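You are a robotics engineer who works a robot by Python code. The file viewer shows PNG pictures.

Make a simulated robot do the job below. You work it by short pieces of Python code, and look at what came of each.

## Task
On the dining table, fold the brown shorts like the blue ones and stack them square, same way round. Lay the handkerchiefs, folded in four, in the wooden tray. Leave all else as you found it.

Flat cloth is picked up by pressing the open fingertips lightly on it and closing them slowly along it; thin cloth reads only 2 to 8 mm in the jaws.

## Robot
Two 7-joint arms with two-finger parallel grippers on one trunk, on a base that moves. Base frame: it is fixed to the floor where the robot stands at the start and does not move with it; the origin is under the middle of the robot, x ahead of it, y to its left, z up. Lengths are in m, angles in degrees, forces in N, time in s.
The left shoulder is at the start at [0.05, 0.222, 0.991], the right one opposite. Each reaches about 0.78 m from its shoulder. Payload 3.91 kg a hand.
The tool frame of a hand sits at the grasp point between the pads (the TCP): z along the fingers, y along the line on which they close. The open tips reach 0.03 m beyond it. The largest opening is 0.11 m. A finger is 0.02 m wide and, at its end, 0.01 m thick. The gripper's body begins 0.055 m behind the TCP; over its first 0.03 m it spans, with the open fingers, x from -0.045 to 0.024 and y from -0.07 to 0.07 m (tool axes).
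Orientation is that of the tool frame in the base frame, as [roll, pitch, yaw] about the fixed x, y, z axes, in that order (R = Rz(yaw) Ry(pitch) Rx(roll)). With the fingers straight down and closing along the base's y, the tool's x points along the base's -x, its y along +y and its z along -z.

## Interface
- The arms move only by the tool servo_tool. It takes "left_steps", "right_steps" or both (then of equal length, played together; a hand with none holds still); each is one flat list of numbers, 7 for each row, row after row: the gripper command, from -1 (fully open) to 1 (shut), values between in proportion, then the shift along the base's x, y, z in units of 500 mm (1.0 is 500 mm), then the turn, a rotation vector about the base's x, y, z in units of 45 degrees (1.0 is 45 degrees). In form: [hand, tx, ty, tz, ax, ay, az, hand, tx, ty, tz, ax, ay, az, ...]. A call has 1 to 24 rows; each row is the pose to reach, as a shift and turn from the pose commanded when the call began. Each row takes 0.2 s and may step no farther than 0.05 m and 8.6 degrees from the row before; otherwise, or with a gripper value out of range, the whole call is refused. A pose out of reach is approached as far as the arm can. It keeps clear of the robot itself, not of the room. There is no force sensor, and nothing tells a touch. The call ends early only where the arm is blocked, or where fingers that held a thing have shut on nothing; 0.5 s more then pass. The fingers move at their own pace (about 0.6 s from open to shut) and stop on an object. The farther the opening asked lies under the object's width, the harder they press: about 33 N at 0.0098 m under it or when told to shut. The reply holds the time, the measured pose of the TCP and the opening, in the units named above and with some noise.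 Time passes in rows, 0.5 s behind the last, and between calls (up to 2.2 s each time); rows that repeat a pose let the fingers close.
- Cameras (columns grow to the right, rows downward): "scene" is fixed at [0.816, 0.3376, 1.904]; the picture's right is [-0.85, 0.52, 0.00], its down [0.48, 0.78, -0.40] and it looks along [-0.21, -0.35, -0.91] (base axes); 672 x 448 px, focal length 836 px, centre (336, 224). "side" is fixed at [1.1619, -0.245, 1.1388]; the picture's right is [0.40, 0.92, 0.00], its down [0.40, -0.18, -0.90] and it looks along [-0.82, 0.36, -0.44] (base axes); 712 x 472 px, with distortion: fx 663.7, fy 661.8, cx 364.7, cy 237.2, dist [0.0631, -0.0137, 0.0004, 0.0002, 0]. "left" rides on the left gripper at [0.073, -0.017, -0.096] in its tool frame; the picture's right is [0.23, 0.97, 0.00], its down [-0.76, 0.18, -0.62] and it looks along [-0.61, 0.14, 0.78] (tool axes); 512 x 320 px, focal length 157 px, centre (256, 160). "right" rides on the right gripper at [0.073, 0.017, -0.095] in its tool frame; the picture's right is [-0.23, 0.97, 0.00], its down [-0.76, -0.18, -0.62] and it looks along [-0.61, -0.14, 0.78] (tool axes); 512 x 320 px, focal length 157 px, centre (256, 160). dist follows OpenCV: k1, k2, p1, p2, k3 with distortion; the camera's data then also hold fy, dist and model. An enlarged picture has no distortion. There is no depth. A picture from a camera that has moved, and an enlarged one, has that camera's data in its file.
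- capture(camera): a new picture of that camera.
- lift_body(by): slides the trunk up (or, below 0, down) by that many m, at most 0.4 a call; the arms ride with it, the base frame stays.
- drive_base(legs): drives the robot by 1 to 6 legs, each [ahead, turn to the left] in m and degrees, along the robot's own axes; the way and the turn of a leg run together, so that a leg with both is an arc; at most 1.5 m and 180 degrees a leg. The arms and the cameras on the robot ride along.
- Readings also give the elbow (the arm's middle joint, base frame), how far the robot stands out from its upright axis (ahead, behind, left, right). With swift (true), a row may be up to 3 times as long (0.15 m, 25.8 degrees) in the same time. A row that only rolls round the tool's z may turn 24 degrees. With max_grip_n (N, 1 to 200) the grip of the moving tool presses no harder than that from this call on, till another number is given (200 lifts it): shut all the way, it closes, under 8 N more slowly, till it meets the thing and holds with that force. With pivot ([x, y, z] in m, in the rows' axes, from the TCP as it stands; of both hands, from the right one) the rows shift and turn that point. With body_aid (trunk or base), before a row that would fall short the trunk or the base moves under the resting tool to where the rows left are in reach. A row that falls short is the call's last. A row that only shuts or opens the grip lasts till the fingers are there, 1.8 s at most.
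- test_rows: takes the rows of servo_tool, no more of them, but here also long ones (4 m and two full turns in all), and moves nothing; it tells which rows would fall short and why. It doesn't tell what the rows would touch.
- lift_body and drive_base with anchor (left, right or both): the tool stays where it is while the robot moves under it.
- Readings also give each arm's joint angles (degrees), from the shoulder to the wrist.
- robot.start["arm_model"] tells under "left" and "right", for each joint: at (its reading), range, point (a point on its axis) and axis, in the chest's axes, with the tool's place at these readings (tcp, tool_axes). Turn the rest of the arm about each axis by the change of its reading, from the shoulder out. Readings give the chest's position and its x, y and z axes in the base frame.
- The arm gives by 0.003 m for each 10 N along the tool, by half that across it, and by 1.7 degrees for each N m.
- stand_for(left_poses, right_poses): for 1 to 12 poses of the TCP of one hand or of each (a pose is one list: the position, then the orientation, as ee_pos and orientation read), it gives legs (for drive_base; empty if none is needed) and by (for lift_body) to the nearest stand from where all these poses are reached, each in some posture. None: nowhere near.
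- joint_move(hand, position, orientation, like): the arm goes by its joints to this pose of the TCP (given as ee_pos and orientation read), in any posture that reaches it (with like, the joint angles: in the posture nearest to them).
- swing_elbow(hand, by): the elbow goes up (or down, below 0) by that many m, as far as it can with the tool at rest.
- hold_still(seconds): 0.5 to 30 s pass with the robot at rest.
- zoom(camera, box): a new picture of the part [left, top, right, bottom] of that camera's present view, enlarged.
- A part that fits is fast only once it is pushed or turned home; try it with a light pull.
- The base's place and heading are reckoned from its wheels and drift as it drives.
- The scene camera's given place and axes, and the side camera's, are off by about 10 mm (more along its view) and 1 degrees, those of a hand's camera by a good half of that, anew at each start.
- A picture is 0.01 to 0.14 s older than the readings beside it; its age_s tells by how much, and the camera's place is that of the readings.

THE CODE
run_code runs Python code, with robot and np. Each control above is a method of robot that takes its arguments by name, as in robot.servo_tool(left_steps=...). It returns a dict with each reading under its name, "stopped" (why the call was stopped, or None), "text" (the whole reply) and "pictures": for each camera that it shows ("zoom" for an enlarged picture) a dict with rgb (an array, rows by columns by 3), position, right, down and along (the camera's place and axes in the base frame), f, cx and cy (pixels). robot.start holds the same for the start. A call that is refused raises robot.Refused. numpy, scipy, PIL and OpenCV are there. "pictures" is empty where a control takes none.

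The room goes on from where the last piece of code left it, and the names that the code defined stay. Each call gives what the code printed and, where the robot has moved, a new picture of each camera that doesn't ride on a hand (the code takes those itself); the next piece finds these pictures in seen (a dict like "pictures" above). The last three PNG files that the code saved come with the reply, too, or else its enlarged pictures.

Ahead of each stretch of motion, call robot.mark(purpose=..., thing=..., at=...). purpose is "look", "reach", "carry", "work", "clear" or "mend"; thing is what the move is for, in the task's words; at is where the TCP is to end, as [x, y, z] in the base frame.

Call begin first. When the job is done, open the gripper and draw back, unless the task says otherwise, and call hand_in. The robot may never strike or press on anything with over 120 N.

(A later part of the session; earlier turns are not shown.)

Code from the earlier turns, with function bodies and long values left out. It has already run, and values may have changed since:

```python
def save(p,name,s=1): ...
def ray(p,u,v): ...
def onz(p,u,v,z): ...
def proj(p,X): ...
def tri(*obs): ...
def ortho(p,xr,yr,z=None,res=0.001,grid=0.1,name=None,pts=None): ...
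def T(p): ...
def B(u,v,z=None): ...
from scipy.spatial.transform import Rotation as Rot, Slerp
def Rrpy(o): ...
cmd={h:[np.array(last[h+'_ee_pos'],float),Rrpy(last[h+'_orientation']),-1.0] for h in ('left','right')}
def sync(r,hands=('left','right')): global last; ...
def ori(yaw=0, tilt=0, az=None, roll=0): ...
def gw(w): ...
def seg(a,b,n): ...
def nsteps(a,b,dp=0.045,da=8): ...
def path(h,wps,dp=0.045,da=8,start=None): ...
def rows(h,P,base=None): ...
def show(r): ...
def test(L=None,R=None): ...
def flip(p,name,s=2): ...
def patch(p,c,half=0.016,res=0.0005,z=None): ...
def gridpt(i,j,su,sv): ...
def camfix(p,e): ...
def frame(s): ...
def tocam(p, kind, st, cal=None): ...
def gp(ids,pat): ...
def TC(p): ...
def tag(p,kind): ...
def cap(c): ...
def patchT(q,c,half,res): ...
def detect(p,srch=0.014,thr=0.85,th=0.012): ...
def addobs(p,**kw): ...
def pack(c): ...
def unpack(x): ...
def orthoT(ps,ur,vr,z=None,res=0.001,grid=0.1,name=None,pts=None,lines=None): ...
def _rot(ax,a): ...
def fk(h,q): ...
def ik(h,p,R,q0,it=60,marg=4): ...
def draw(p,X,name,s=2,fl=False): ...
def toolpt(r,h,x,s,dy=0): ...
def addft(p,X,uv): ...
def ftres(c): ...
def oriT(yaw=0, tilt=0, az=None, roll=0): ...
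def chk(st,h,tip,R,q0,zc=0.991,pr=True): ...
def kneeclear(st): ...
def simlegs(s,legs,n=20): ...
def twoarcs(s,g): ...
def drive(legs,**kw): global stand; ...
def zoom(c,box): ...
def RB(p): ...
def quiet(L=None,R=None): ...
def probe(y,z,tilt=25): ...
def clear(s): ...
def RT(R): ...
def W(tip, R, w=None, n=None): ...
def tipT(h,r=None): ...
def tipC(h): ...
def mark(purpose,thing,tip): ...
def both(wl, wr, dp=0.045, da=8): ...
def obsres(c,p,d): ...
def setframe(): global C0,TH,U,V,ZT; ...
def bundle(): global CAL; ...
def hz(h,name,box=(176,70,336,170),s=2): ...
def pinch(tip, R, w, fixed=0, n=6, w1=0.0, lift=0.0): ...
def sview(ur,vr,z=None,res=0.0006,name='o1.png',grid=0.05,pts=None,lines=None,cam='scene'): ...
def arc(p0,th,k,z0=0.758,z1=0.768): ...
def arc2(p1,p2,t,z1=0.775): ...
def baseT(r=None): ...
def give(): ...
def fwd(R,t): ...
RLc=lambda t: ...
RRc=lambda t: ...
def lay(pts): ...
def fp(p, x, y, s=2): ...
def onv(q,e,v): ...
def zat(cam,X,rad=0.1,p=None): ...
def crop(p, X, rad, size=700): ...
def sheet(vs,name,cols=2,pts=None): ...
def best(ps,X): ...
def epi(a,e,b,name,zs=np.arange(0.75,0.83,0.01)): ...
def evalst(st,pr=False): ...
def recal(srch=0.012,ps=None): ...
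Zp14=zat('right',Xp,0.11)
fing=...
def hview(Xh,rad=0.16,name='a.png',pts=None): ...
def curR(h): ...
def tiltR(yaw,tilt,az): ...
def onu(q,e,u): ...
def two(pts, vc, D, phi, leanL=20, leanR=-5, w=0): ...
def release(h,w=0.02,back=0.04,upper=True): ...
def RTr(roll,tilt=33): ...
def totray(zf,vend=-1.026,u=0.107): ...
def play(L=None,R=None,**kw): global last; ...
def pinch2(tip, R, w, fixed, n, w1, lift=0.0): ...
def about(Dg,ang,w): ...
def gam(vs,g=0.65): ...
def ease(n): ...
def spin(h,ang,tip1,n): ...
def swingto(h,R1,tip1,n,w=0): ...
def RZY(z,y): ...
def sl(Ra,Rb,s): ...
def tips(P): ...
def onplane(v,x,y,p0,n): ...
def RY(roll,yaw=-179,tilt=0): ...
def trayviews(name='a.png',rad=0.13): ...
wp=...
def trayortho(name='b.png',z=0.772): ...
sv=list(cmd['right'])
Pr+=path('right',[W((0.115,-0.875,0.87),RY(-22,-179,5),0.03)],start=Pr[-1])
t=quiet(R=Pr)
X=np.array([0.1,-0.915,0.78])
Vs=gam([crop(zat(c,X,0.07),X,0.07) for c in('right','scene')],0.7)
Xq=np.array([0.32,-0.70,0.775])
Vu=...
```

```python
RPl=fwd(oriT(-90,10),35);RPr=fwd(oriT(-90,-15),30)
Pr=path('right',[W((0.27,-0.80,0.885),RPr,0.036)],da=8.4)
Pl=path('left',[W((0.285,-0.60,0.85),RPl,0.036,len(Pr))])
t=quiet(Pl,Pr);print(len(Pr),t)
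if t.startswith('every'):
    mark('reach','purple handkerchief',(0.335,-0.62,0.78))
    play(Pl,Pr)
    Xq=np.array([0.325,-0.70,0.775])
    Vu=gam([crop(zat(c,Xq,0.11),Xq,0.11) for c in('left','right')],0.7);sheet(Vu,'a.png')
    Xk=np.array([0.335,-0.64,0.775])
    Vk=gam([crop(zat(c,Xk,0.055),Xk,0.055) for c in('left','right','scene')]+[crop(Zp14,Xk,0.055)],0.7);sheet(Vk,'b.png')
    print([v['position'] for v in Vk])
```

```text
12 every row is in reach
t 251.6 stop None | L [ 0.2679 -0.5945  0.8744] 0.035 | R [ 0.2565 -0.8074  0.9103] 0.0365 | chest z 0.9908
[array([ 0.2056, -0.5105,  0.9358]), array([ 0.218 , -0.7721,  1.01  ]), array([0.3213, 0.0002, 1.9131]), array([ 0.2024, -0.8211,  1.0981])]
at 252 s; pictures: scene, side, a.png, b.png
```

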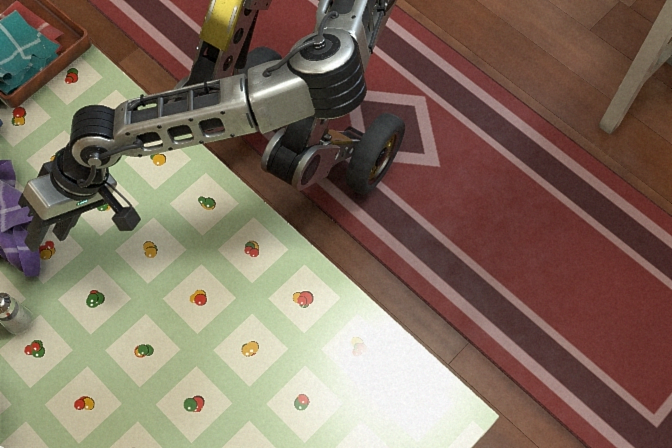

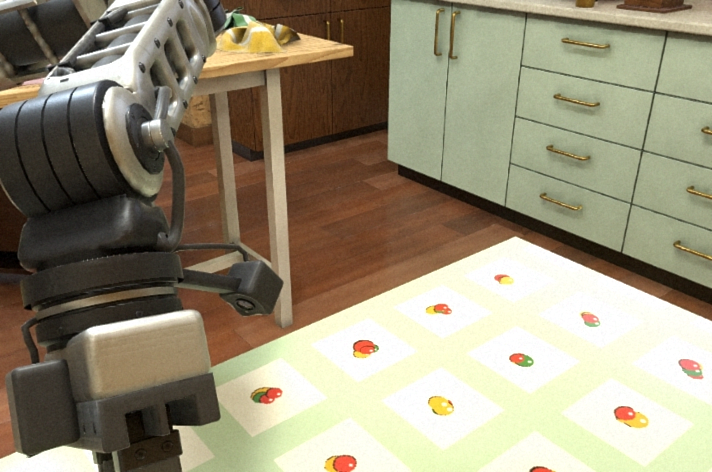

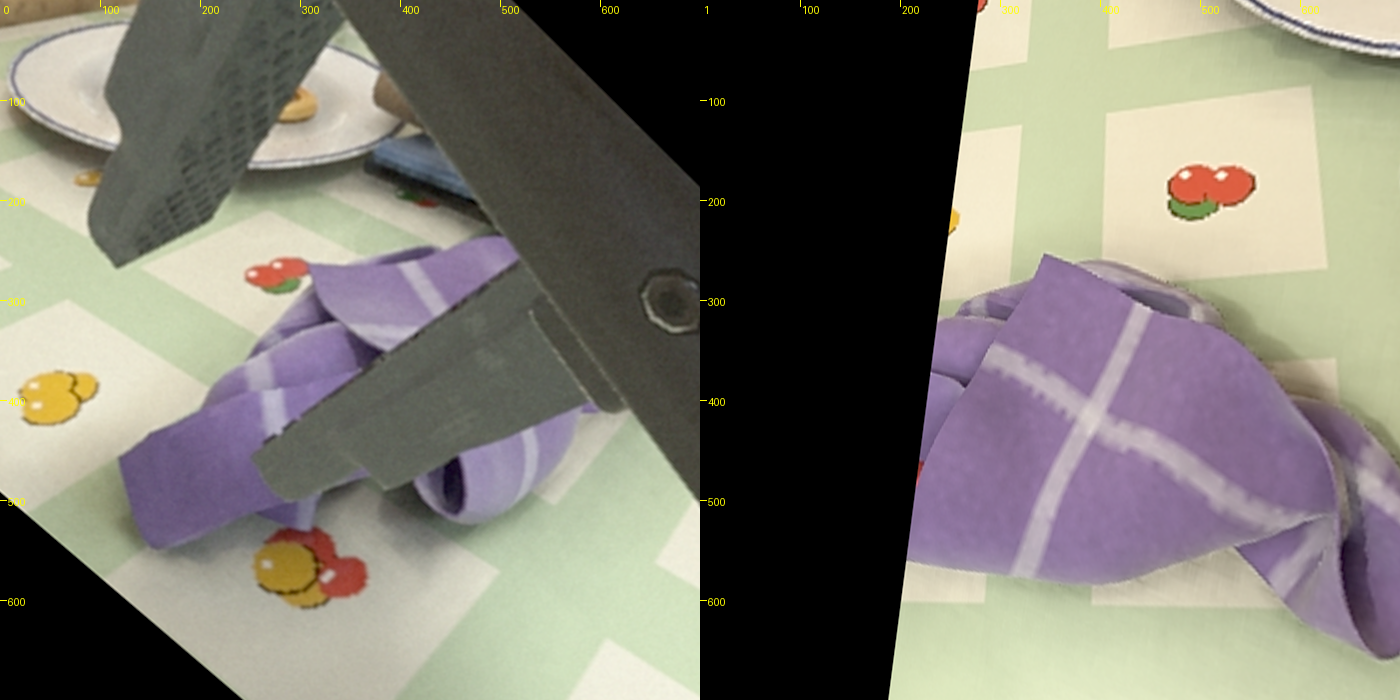

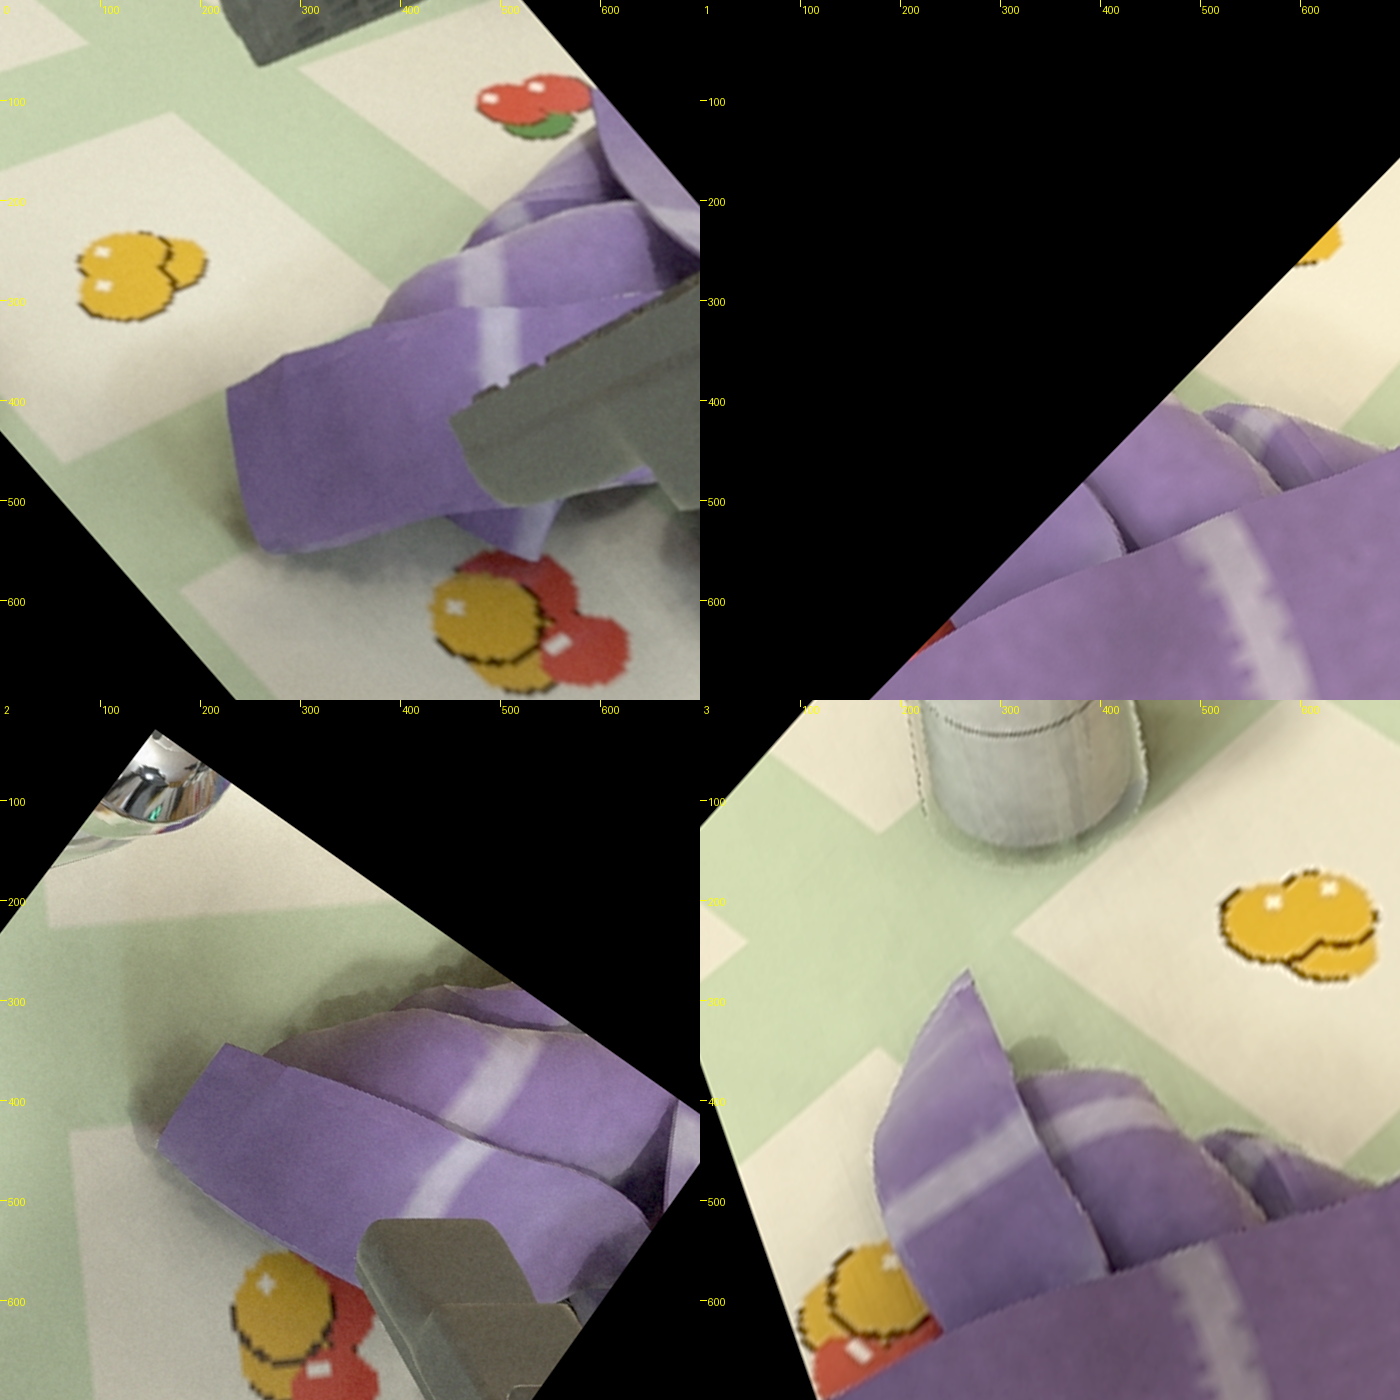

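```python
G={}
G['K2']=tri((Vk[0],228,389),(Vk[2],226,343),(Vk[3],268,268))
G['fold end']=tri((Vk[0],268,552),(Vk[2],157,445))
G['stripe top']=tri((Vk[0],497,308),(Vk[2],467,135+300),(Vk[3],328,428))
G['stripe bot']=tri((Vk[2],417,517),(Vk[3],190,525))
G['edge 1cm']=tri((Vk[0],284,355),(Vk[2],285,365))
G['2nd pleat stripe']=tri((Vk[0],480,250),(Vk[2],522,335))
G['K1']=tri((Vu[0],310,263),(Vu[1],345,254))
G['K1 right stripe']=tri((Vu[0],408,263),(Vu[1],443,308))
G['K1 left stripe']=tri((Vu[0],358,333),(Vu[1],292,352))
G['K1 loop stripe']=tri((Vu[0],530,430),(Vu[1],325,572))
for k,v in G.items():print(k,v[0],np.round(v[1],4))
Xs=np.array([0.385,-0.585,0.79]);Vs=gam([crop(zat(c,Xs,0.07),Xs,0.07) for c in('left','scene')],0.7);sheet(Vs,'a.png',pts=[(0.385,-0.585,0.75),(0.385,-0.585,0.84)])
Xk=np.array([0.37,-0.72,0.785])
Vk1=gam([crop(zat(c,Xk,0.05),Xk,0.05) for c in('left','right')],0.7);sheet(Vk1,'b.png')
```

```text
K2 [ 0.3379 -0.6184  0.7751] [0.0005 0.0003 0.0004]
fold end [ 0.3231 -0.6157  0.754 ] [0.0003 0.0003]
stripe top [ 0.3192 -0.6538  0.7869] [0.0012 0.0012 0.0011]
stripe bot [ 0.302  -0.6462  0.7765] [0.0061 0.0061]
edge 1cm [ 0.3334 -0.6244  0.7827] [0.0004 0.0004]
2nd pleat stripe [ 0.3347 -0.6664  0.7838] [0. 0.]
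K1 [ 0.3468 -0.7032  0.796 ] [0.0005 0.0005]
K1 right stripe [ 0.3283 -0.7326  0.7924] [0.0002 0.0002]
K1 left stripe [ 0.3164 -0.6879  0.7927] [0.001 0.001]
K1 loop stripe [ 0.2585 -0.6981  0.782 ] [0.0032 0.0032]
at 252 s; pictures: a.png, b.png
```

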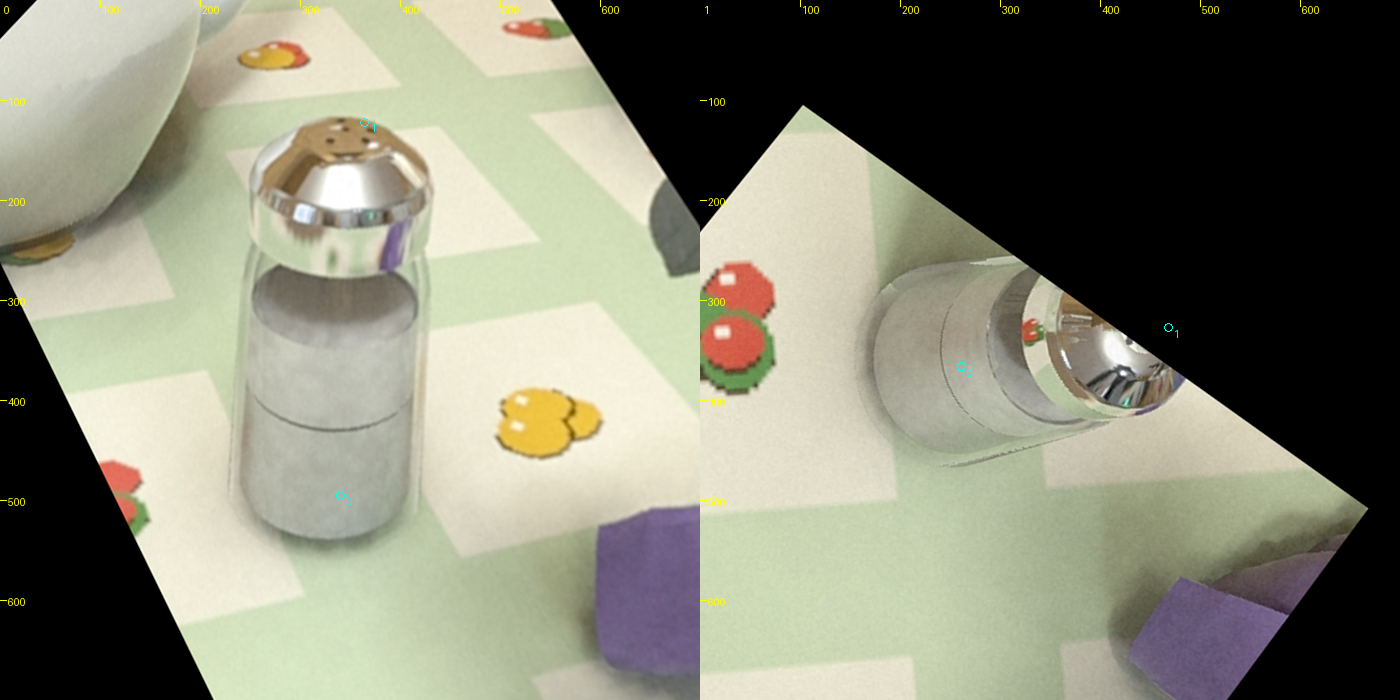

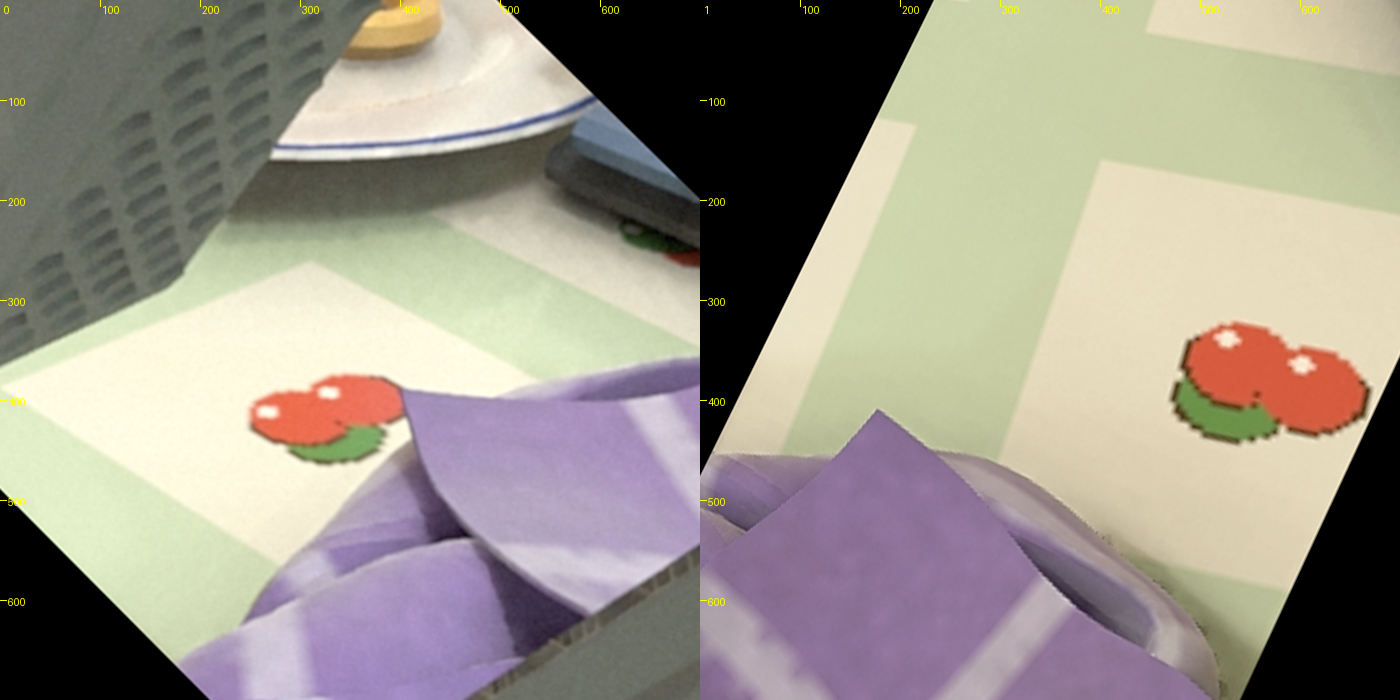

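```python
def densify(pts,n=30):
    pts=np.array(pts,float);return np.vstack([np.linspace(a,b,n) for a,b in zip(pts[:-1],pts[1:])])
def match(va,pa,vb,curve):
    out=[]
    for p in pa:
        c=densify(curve);r=[tri((va,*p),(vb,*q)) for q in c];k=int(np.argmin([x[1][0] for x in r]));out.append((r[k][0],r[k][1][0],c[k]))
    return out
e=np.array([-0.47,-0.883,0]);c=np.array([0.883,-0.47,0]);K2=G['K2'][0]
for x,r,q in match(Vk[0],[(372,325),(390,295),(415,270),(450,255)],Vk[2],[(265,355),(330,328),(400,310),(460,320),(522,335)]):
    print(x,round(r,4),q,'along %.3f across %.3f'%((x-K2)@e,(x-K2)@c))
for x,r,q in match(Vk[2],[(265,355),(300,340),(330,328),(400,310)],Vk[3],[(315,383),(370,370),(440,380),(500,440)]):
    print(x,round(r,4),q,'along %.3f across %.3f'%((x-K2)@e,(x-K2)@c))
for k in('fold end','stripe top','edge 1cm'):x=G[k][0];print(k,'along %.3f across %.3f z %.3f'%((x-K2)@e,(x-K2)@c,x[2]))
```

```text
[ 0.3404 -0.6498  0.7717] 0.0001 [390.3448 312.4828] along 0.027 across 0.017
[ 0.3397 -0.6521  0.7774] 0.0001 [420.6897 313.4483] along 0.029 across 0.017
[ 0.3382 -0.6555  0.7821] 0.0 [455.8621 319.3103] along 0.033 across 0.018
[ 0.3362 -0.6611  0.7841] 0.0001 [494.2069 328.2759] along 0.039 across 0.019
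[ 0.3356 -0.6333  0.7595] 0.0 [333.9655 378.5172] along 0.014 across 0.005
[ 0.3375 -0.6377  0.7634] 0.0001 [358.6207 372.6897] along 0.017 across 0.009
[ 0.3388 -0.6417  0.7663] 0.0 [379.6552 371.3793] along 0.020 across 0.012
[ 0.3406 -0.6514  0.772 ] 0.0001 [427.931  378.2759] along 0.028 across 0.018
fold end along 0.005 across -0.014 z 0.754
stripe top along 0.040 across 0.000 z 0.787
edge 1cm along 0.007 across -0.001 z 0.783
at 252 s; pictures: none, as the robot has not moved
```

```python
RK=oriT(-118,27,-28);wK=0.031
ni=np.r_[K2[:2],0.760]+0.006*e-0.013*c
tK=ni+RK.apply([0,wK/2,0]);print(tK,fing('left',tK,RK,wK))
Pl=path('left',[W(tK-RK.apply([0,0,0.045]),RK,wK),W(tK,RK,wK,3)])
t=quiet(Pl);print(len(Pl),t)
if t.startswith('every'):
    mark('reach','purple handkerchief',tK)
    play(Pl);give()
    Xk=np.array([0.333,-0.625,0.772]);Vs=gam([crop(zat(cc,Xk,0.045),Xk,0.045) for cc in('left','scene')],0.7);sheet(Vs,'a.png')
```

```text
[ 0.3358 -0.624   0.767 ] [[ 0.3189 -0.6264  0.76  ]
 [ 0.3283 -0.6087  0.76  ]
 [ 0.3433 -0.6394  0.7741]
 [ 0.3527 -0.6217  0.7741]]
7 every row is in reach
t 253.4 stop None | L [ 0.3233 -0.6173  0.7939] 0.0322 | R [ 0.2562 -0.8075  0.9102] 0.0365 | chest z 0.9908
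left [ 0.3353 -0.6237  0.7672] [-0.4562  0.3401  0.1568] [ 0.08 -0.12 -0.2 ]
right [ 0.2707 -0.7997  0.8852] [0.7359 0.3274 0.1907] [ 0.32 -0.11 -0.08]
at 253 s; pictures: scene, side, a.png
```

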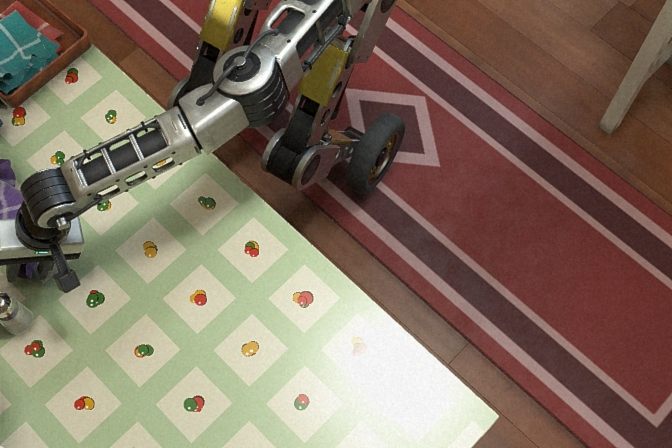

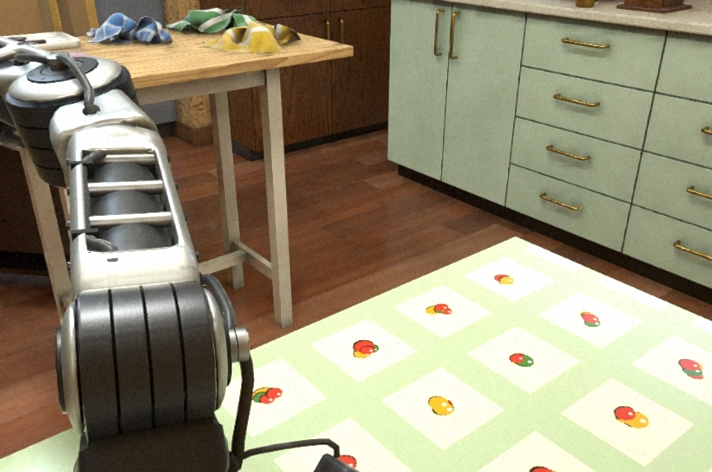

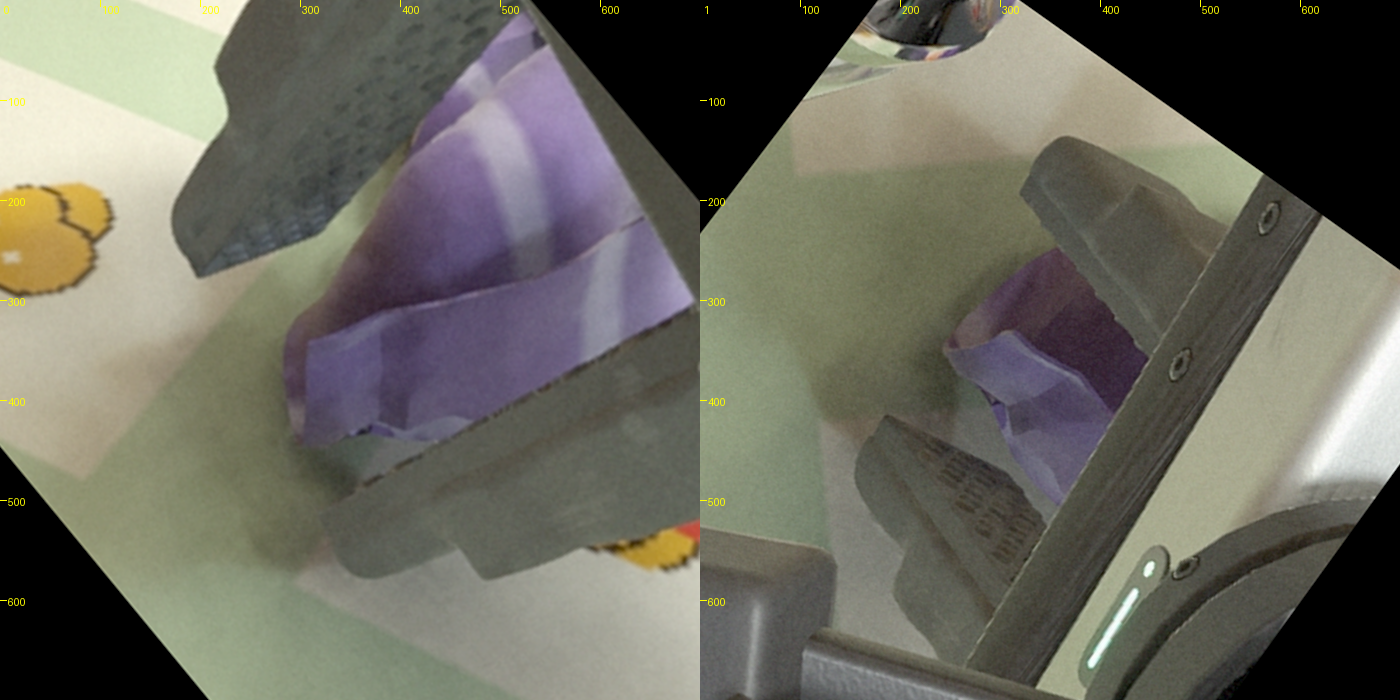

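```python
tl=tipT('left')
def loc(x): return 'x %.4f y %.4f z %.4f | world %s'%(*RK.inv().apply(x-tl),x)
for nm,a,b in[('corner?',(308,340),(310,330)),('corner2?',(308,340),(248,350)),('fold end',(300,445),(248,350)),('kink',(385,308),(310,330)),('kink2',(385,308),(380,375))]:
    x,r=tri((Vs[0],*a),(Vs[1],*b));print(nm,loc(x),np.round(r,4))
for x,r,q in match(Vs[0],[(308,340),(345,325),(385,308),(450,295)],Vs[1],[(248,350),(280,342),(310,330),(345,355),(380,375),(412,410)]):print('top edge',loc(x),round(r,4),q)
for x,r,q in match(Vs[0],[(285,380),(290,325),(330,280),(370,220)],Vs[1],[(245,348),(265,315),(300,280),(355,250),(400,230)]):print('return',loc(x),round(r,4),q)
Xk=np.array([0.335,-0.622,0.77]);sheet(gam([crop(zat(cc,Xk,0.025),Xk,0.025) for cc in('left','scene')],0.55),'a.png')
```

```text
corner? x 0.0078 y 0.0028 z -0.0141 | world [ 0.3356 -0.615   0.781 ] [0.0005 0.0005]
corner2? x 0.0194 y 0.0001 z -0.0313 | world [ 0.332  -0.6     0.7951] [0.0027 0.0027]
fold end x 0.0064 y -0.0067 z 0.0032 | world [ 0.3343 -0.6159  0.7613] [0. 0.]
kink x 0.0072 y 0.0025 z -0.0232 | world [ 0.3315 -0.6134  0.789 ] [0.0052 0.0052]
kink2 x -0.0022 y 0.0022 z -0.0171 | world [ 0.3292 -0.6229  0.7834] [0.0002 0.0002]
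top edge x 0.0073 y 0.0027 z -0.0141 | world [ 0.3353 -0.6154  0.781 ] 0.0 [316.0345 334.3103]
top edge x 0.0030 y 0.0023 z -0.0159 | world [ 0.3322 -0.6187  0.7824] 0.0 [346.2069 355.6897]
top edge x -0.0024 y 0.0021 z -0.0171 | world [ 0.3291 -0.623   0.7834] 0.0 [382.2069 377.4138]
top edge x -0.0075 y 0.0002 z -0.0211 | world [ 0.3235 -0.6259  0.7861] 0.0011 [412. 410.]
return x -0.0027 y 0.0037 z 0.0171 | world [ 0.3439 -0.6313  0.7537] 0.0 [317.069  270.6897]
return x -0.0070 y 0.0108 z 0.0159 | world [ 0.3469 -0.6378  0.7579] 0.0 [373.6207 241.7241]
return x -0.0098 y 0.0139 z 0.0099 | world [ 0.3457 -0.6403  0.7647] 0.003 [400. 230.]
return x -0.0038 y 0.0161 z -0.0101 | world [ 0.3422 -0.6316  0.7835] 0.0064 [400. 230.]
at 253 s; pictures: a.png
```

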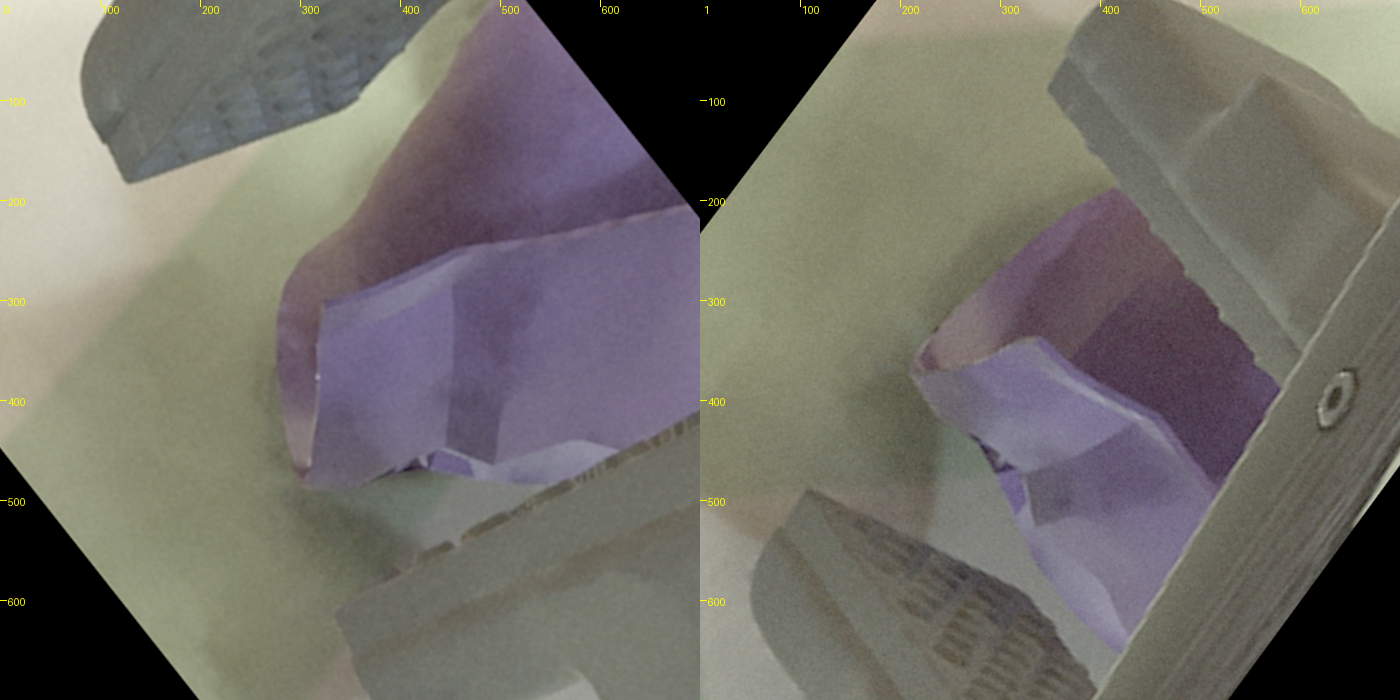

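```python
tK2=tK+RK.apply([0,-0.004,0.003])
play(path('left',[W(tK+RK.apply([0,-0.001,0.002]),RK,0.024,1),W(tK2,RK,0.014,1),W(tK2,RK,0.006,1),W(tK2,RK,0,1)]))
Xk=np.array([0.333,-0.625,0.772]);Vs=gam([crop(zat(cc,Xk,0.045),Xk,0.045) for cc in('left','scene')],0.7);sheet(Vs,'a.png')
RLu=fwd(oriT(-90,-8),20)
wl=[W((0.325,-0.622,0.82),RK,0),W((0.26,-0.61,0.93),sl(RK,RLu,.35),0),W((0.17,-0.55,1.06),sl(RK,RLu,.8),0),W((0.135,-0.515,1.11),RLu,0,3),W((0.128,-0.508,1.12),RLu,0,2)]
Pl=path('left',wl,dp=0.032)
RRh=Rot.from_euler('z',-5,degrees=True)*oriT(-90,-78)
n=len(Pl);Pr=path('right',[W((0.20,-0.79,0.91),sl(RPr,RRh,.5),0.036,n//2),W((0.10,-0.68,0.92),RRh,0.036,n-n//2)])
print(n,quiet(Pl,Pr))
```

```text
t 255.1 stop None | L [ 0.3213 -0.6162  0.7899] 0.0018 | R [ 0.2561 -0.8076  0.9101] 0.0365 | chest z 0.9908
18 every row is in reach
at 255 s; pictures: scene, side, a.png
```

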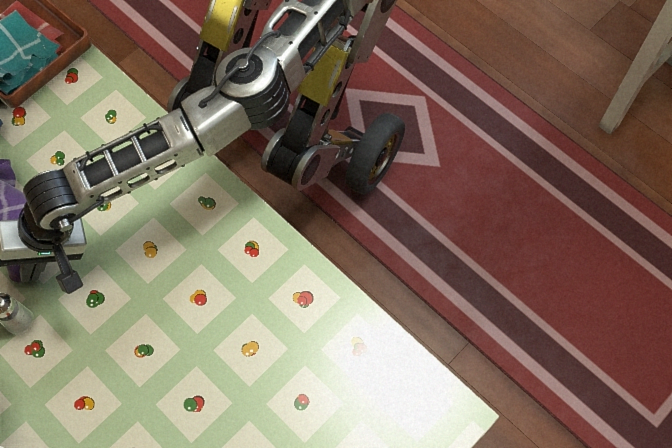

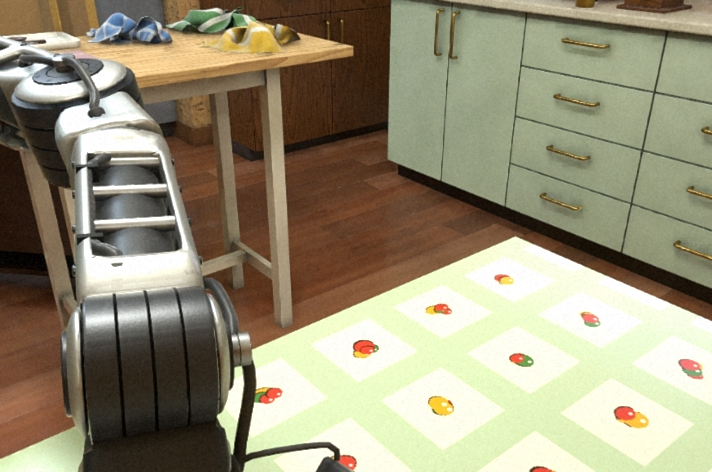

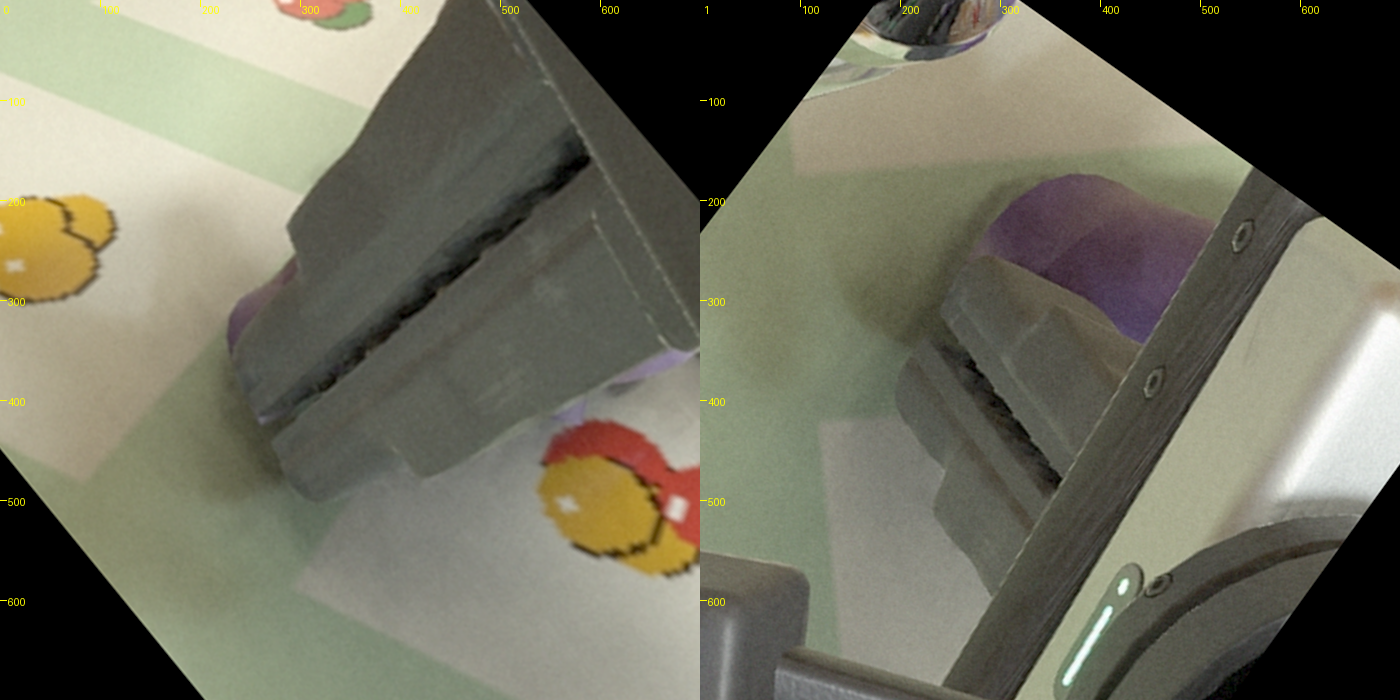

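```python
for tl_,ln,pos in[(12,-22,(0.11,-0.49,1.11)),(16,-22,(0.11,-0.49,1.11)),(20,-22,(0.115,-0.49,1.115))]:
    RLu=fwd(oriT(-90,ln),tl_);pos=np.array(pos)
    wl=[W((0.325,-0.622,0.82),RK,0),W((0.255,-0.605,0.93),sl(RK,RLu,.3),0),W((0.16,-0.535,1.05),sl(RK,RLu,.75),0),W(pos+[0.008,-0.008,-0.01],sl(RK,RLu,.97),0,3),W(pos,RLu,0,2)]
    Pl=path('left',wl,dp=0.032)
    n=len(Pl);Pr=path('right',[W((0.20,-0.79,0.91),sl(RPr,RRh,.5),0.036,n//2),W((0.09,-0.67,0.915),RRh,0.036,n-n//2)])
    t=quiet(Pl,Pr);print(tl_,n,t)
    if t.startswith('every'):
        mark('carry','purple handkerchief',pos)
        play(Pl,Pr)
        Xh=np.array([0.11,-0.5,0.96]);Vh=gam([crop(zat(cc,Xh,0.17),Xh,0.17) for cc in('left','side','scene','right')],0.75);sheet(Vh,'a.png')
        break
```

```text
12 18 every row is in reach
t 259.2 stop None | L [ 0.1037 -0.5008  1.1371] 0.0018 | R [ 0.088  -0.6994  0.9217] 0.0365 | chest z 0.9898
at 259 s; pictures: scene, side, a.png
```

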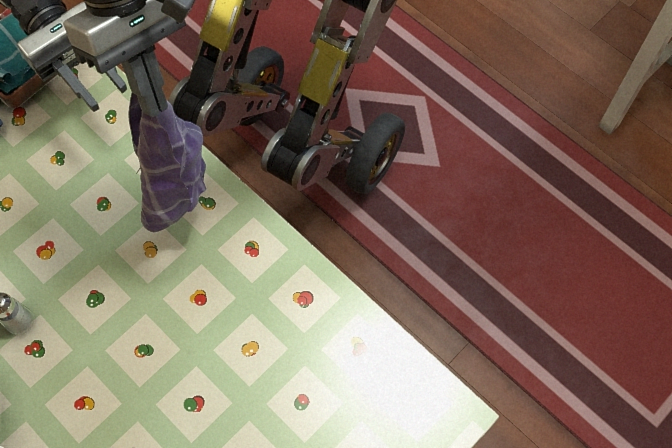

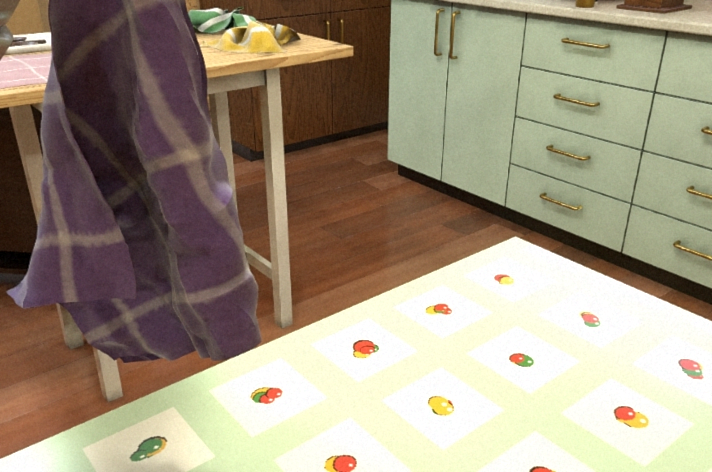

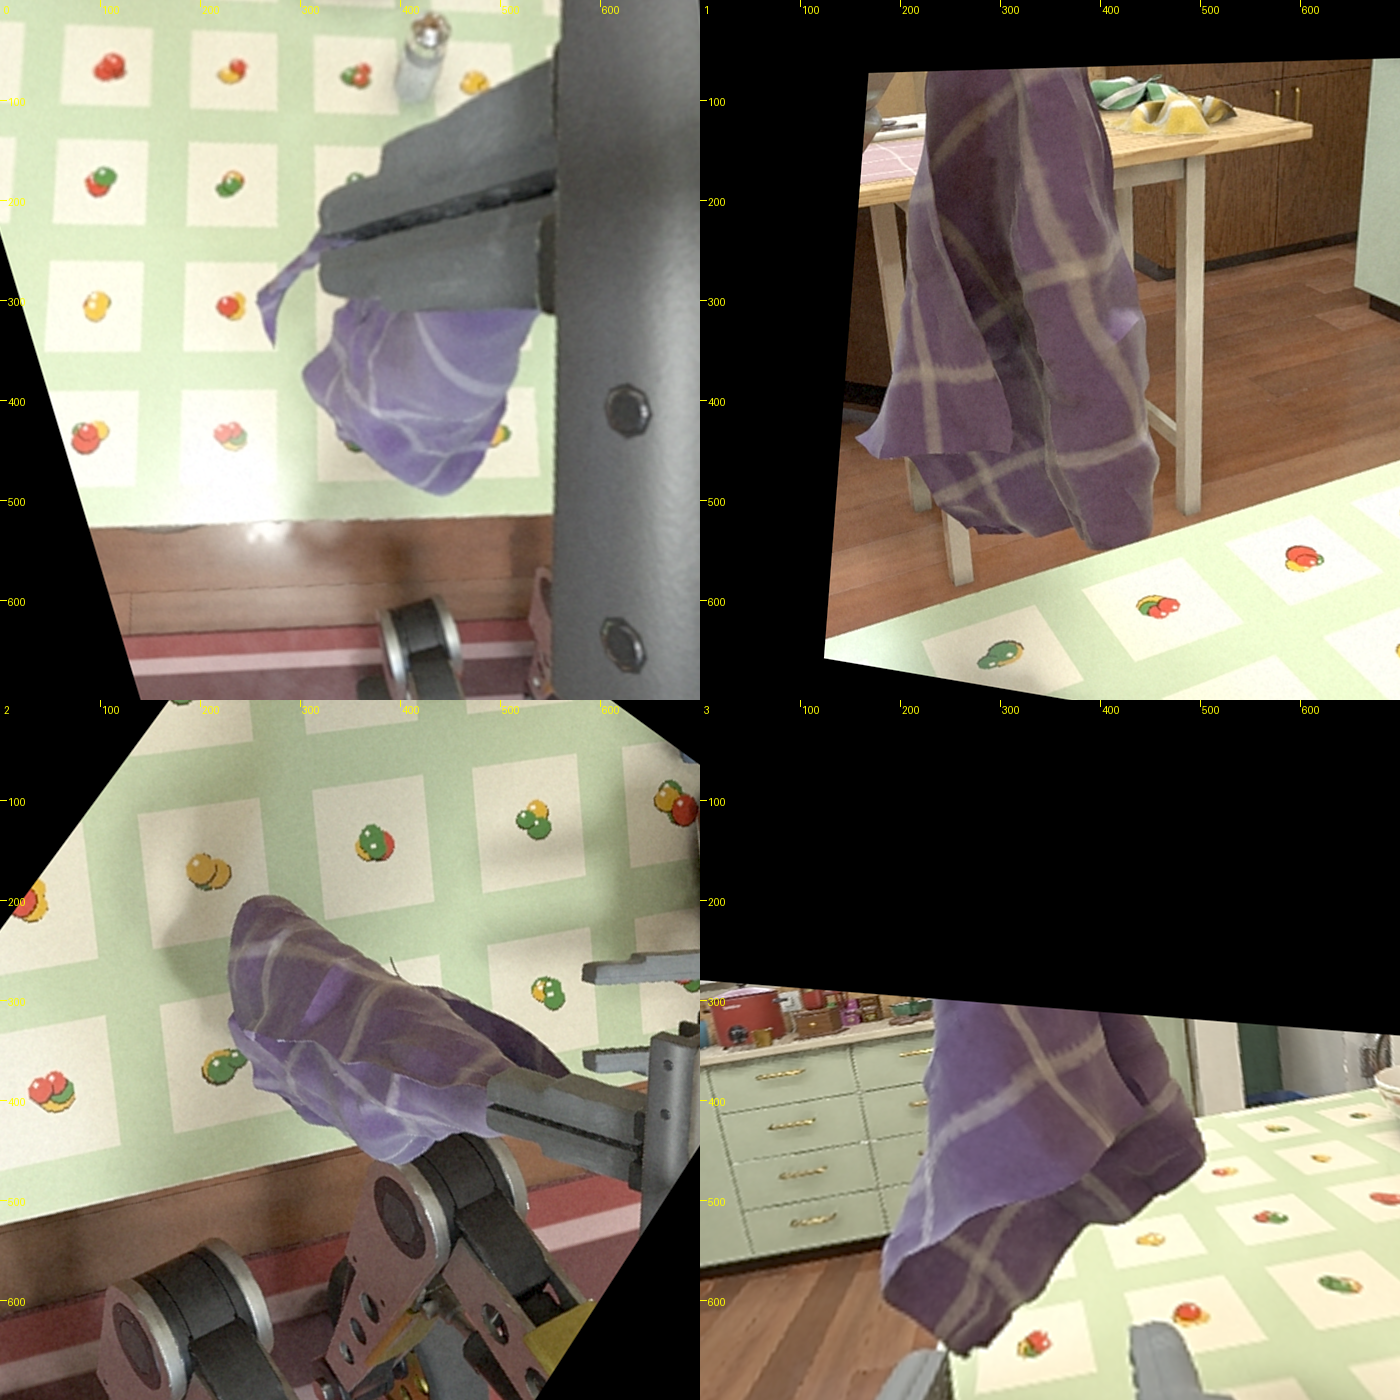

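```python
last=robot.hold_still(seconds=1.0)
Xh=np.array([0.11,-0.54,0.93]);Vh=gam([crop(zat(cc,Xh,0.09),Xh,0.09) for cc in('left','side','scene','right')],0.65);sheet(Vh,'a.png')
```

```text
at 263 s; pictures: scene, side, a.png
```

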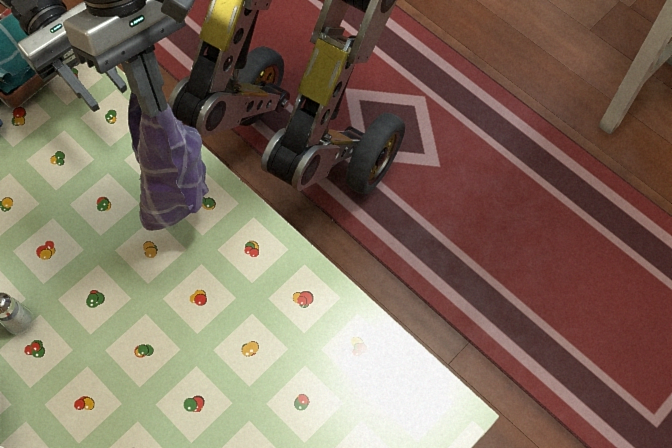

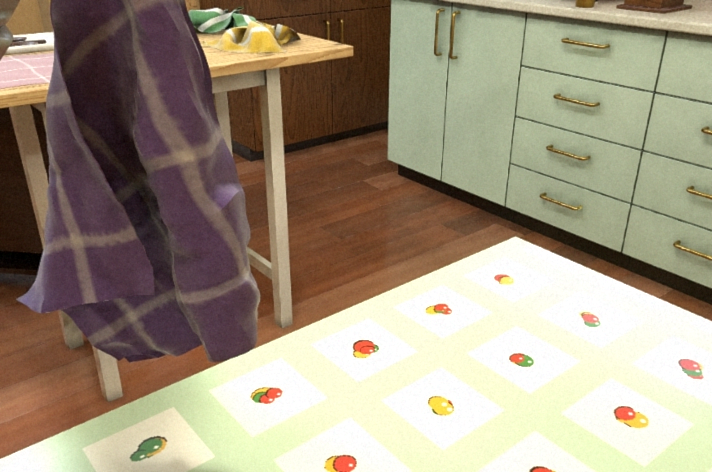

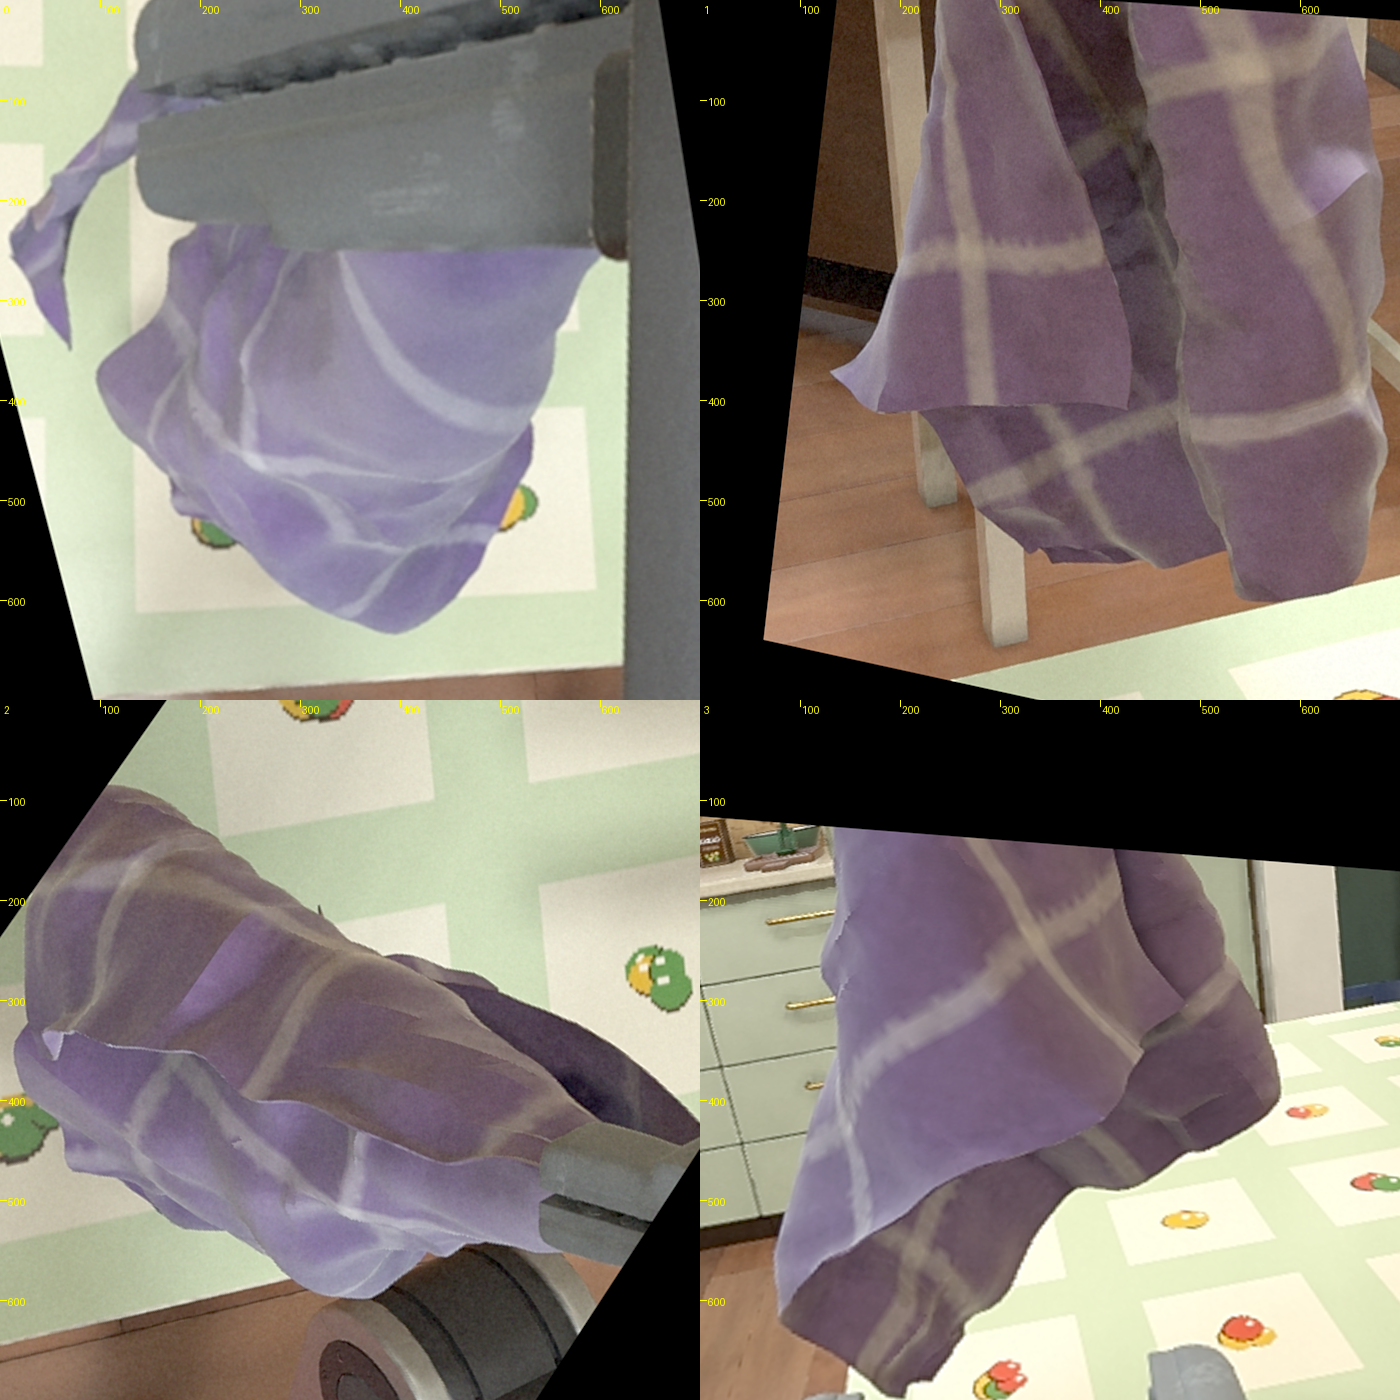

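```python
G={}
G['K1']=tri((Vh[1],428,408),(Vh[3],485,312),(Vh[2],320,206))
G['side stripe']=tri((Vh[1],403,252),(Vh[3],418,190))
G['cross']=tri((Vh[1],267,252),(Vh[3],325,243))
G['bot stripe']=tri((Vh[1],285,405),(Vh[3],442,355))
G['bot next']=tri((Vh[1],175,412),(Vh[3],400,420))
G['pleat low']=tri((Vh[1],485,432),(Vh[3],533,268))
for k,v in G.items():print(k,v[0],np.round(v[1],4))
d=G['K1'][0]-G['bot stripe'][0];print(np.degrees(np.arctan2(d[1],d[0])));d=G['side stripe'][0]-G['cross'][0];print(np.degrees(np.arctan2(d[1],d[0])))
print(tipT('left'),last['left_joint angles'])
```

```text
K1 [ 0.1483 -0.5333  0.9321] [0.0009 0.001  0.0011]
side stripe [ 0.1339 -0.5326  0.9666] [0.0001 0.0001]
cross [ 0.1075 -0.5593  0.9611] [0.0009 0.0009]
bot stripe [ 0.1305 -0.5629  0.9308] [0.0011 0.0011]
bot next [ 0.1161 -0.5876  0.9263] [0.001 0.001]
pleat low [ 0.1654 -0.5241  0.9362] [0.0034 0.0034]
59.02937209322384
45.241717185946996
[ 0.1096 -0.4897  1.1097] [142.0, 21.2, -111.4, 69.2, 108.5, -108.4, -61.9]
at 263 s; pictures: none, as the robot has not moved
```

```python
tl0=tipC('left');tp=np.array((0.13,-0.48,1.11));ang=-85
Rs=Rot.from_euler('z',ang,degrees=True)
GP={k:tp+Rs.apply(v[0]-tl0) for k,v in G.items()}
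for k,v in GP.items():print(k,v)
RC3=Rot.from_euler('z',14,degrees=True)*oriT(-90,-84)
tC3=GP['K1']+RC3.apply([0.006,-0.011,0.02])
Pl=path('left',spin('left',ang,tp,14));Pr=path('right',[W(tC3-RC3.apply([0,0,0.075]),RC3,0.034,14)])
t=quiet(Pl,Pr);print(t,tC3)
if t.startswith('every'):
    mark('reach','purple handkerchief',tC3)
    play(Pl,Pr)
    last=robot.hold_still(seconds=1.0)
    Xh=GP['K1'];Vh=gam([crop(zat(cc,Xh,0.07),Xh,0.07) for cc in('left','side','scene','right')],0.65);sheet(Vh,'a.png',pts=np.array(list(GP.values())))
```

```text
K1 [ 0.0902 -0.5219  0.9321]
side stripe [ 0.0896 -0.5075  0.9666]
cross [ 0.0608 -0.4835  0.9611]
bot stripe [ 0.0592 -0.5068  0.9308]
bot next [ 0.0333 -0.4946  0.9263]
pleat low [ 0.1009 -0.5381  0.9362]
every row is in reach [ 0.0745 -0.5047  0.9359]
t 266.0 stop None | L [ 0.1181 -0.4747  1.1374] 0.0018 | R [ 0.1002 -0.6059  0.9472] 0.0334 | chest z 0.9901
at 267 s; pictures: scene, side, a.png
```

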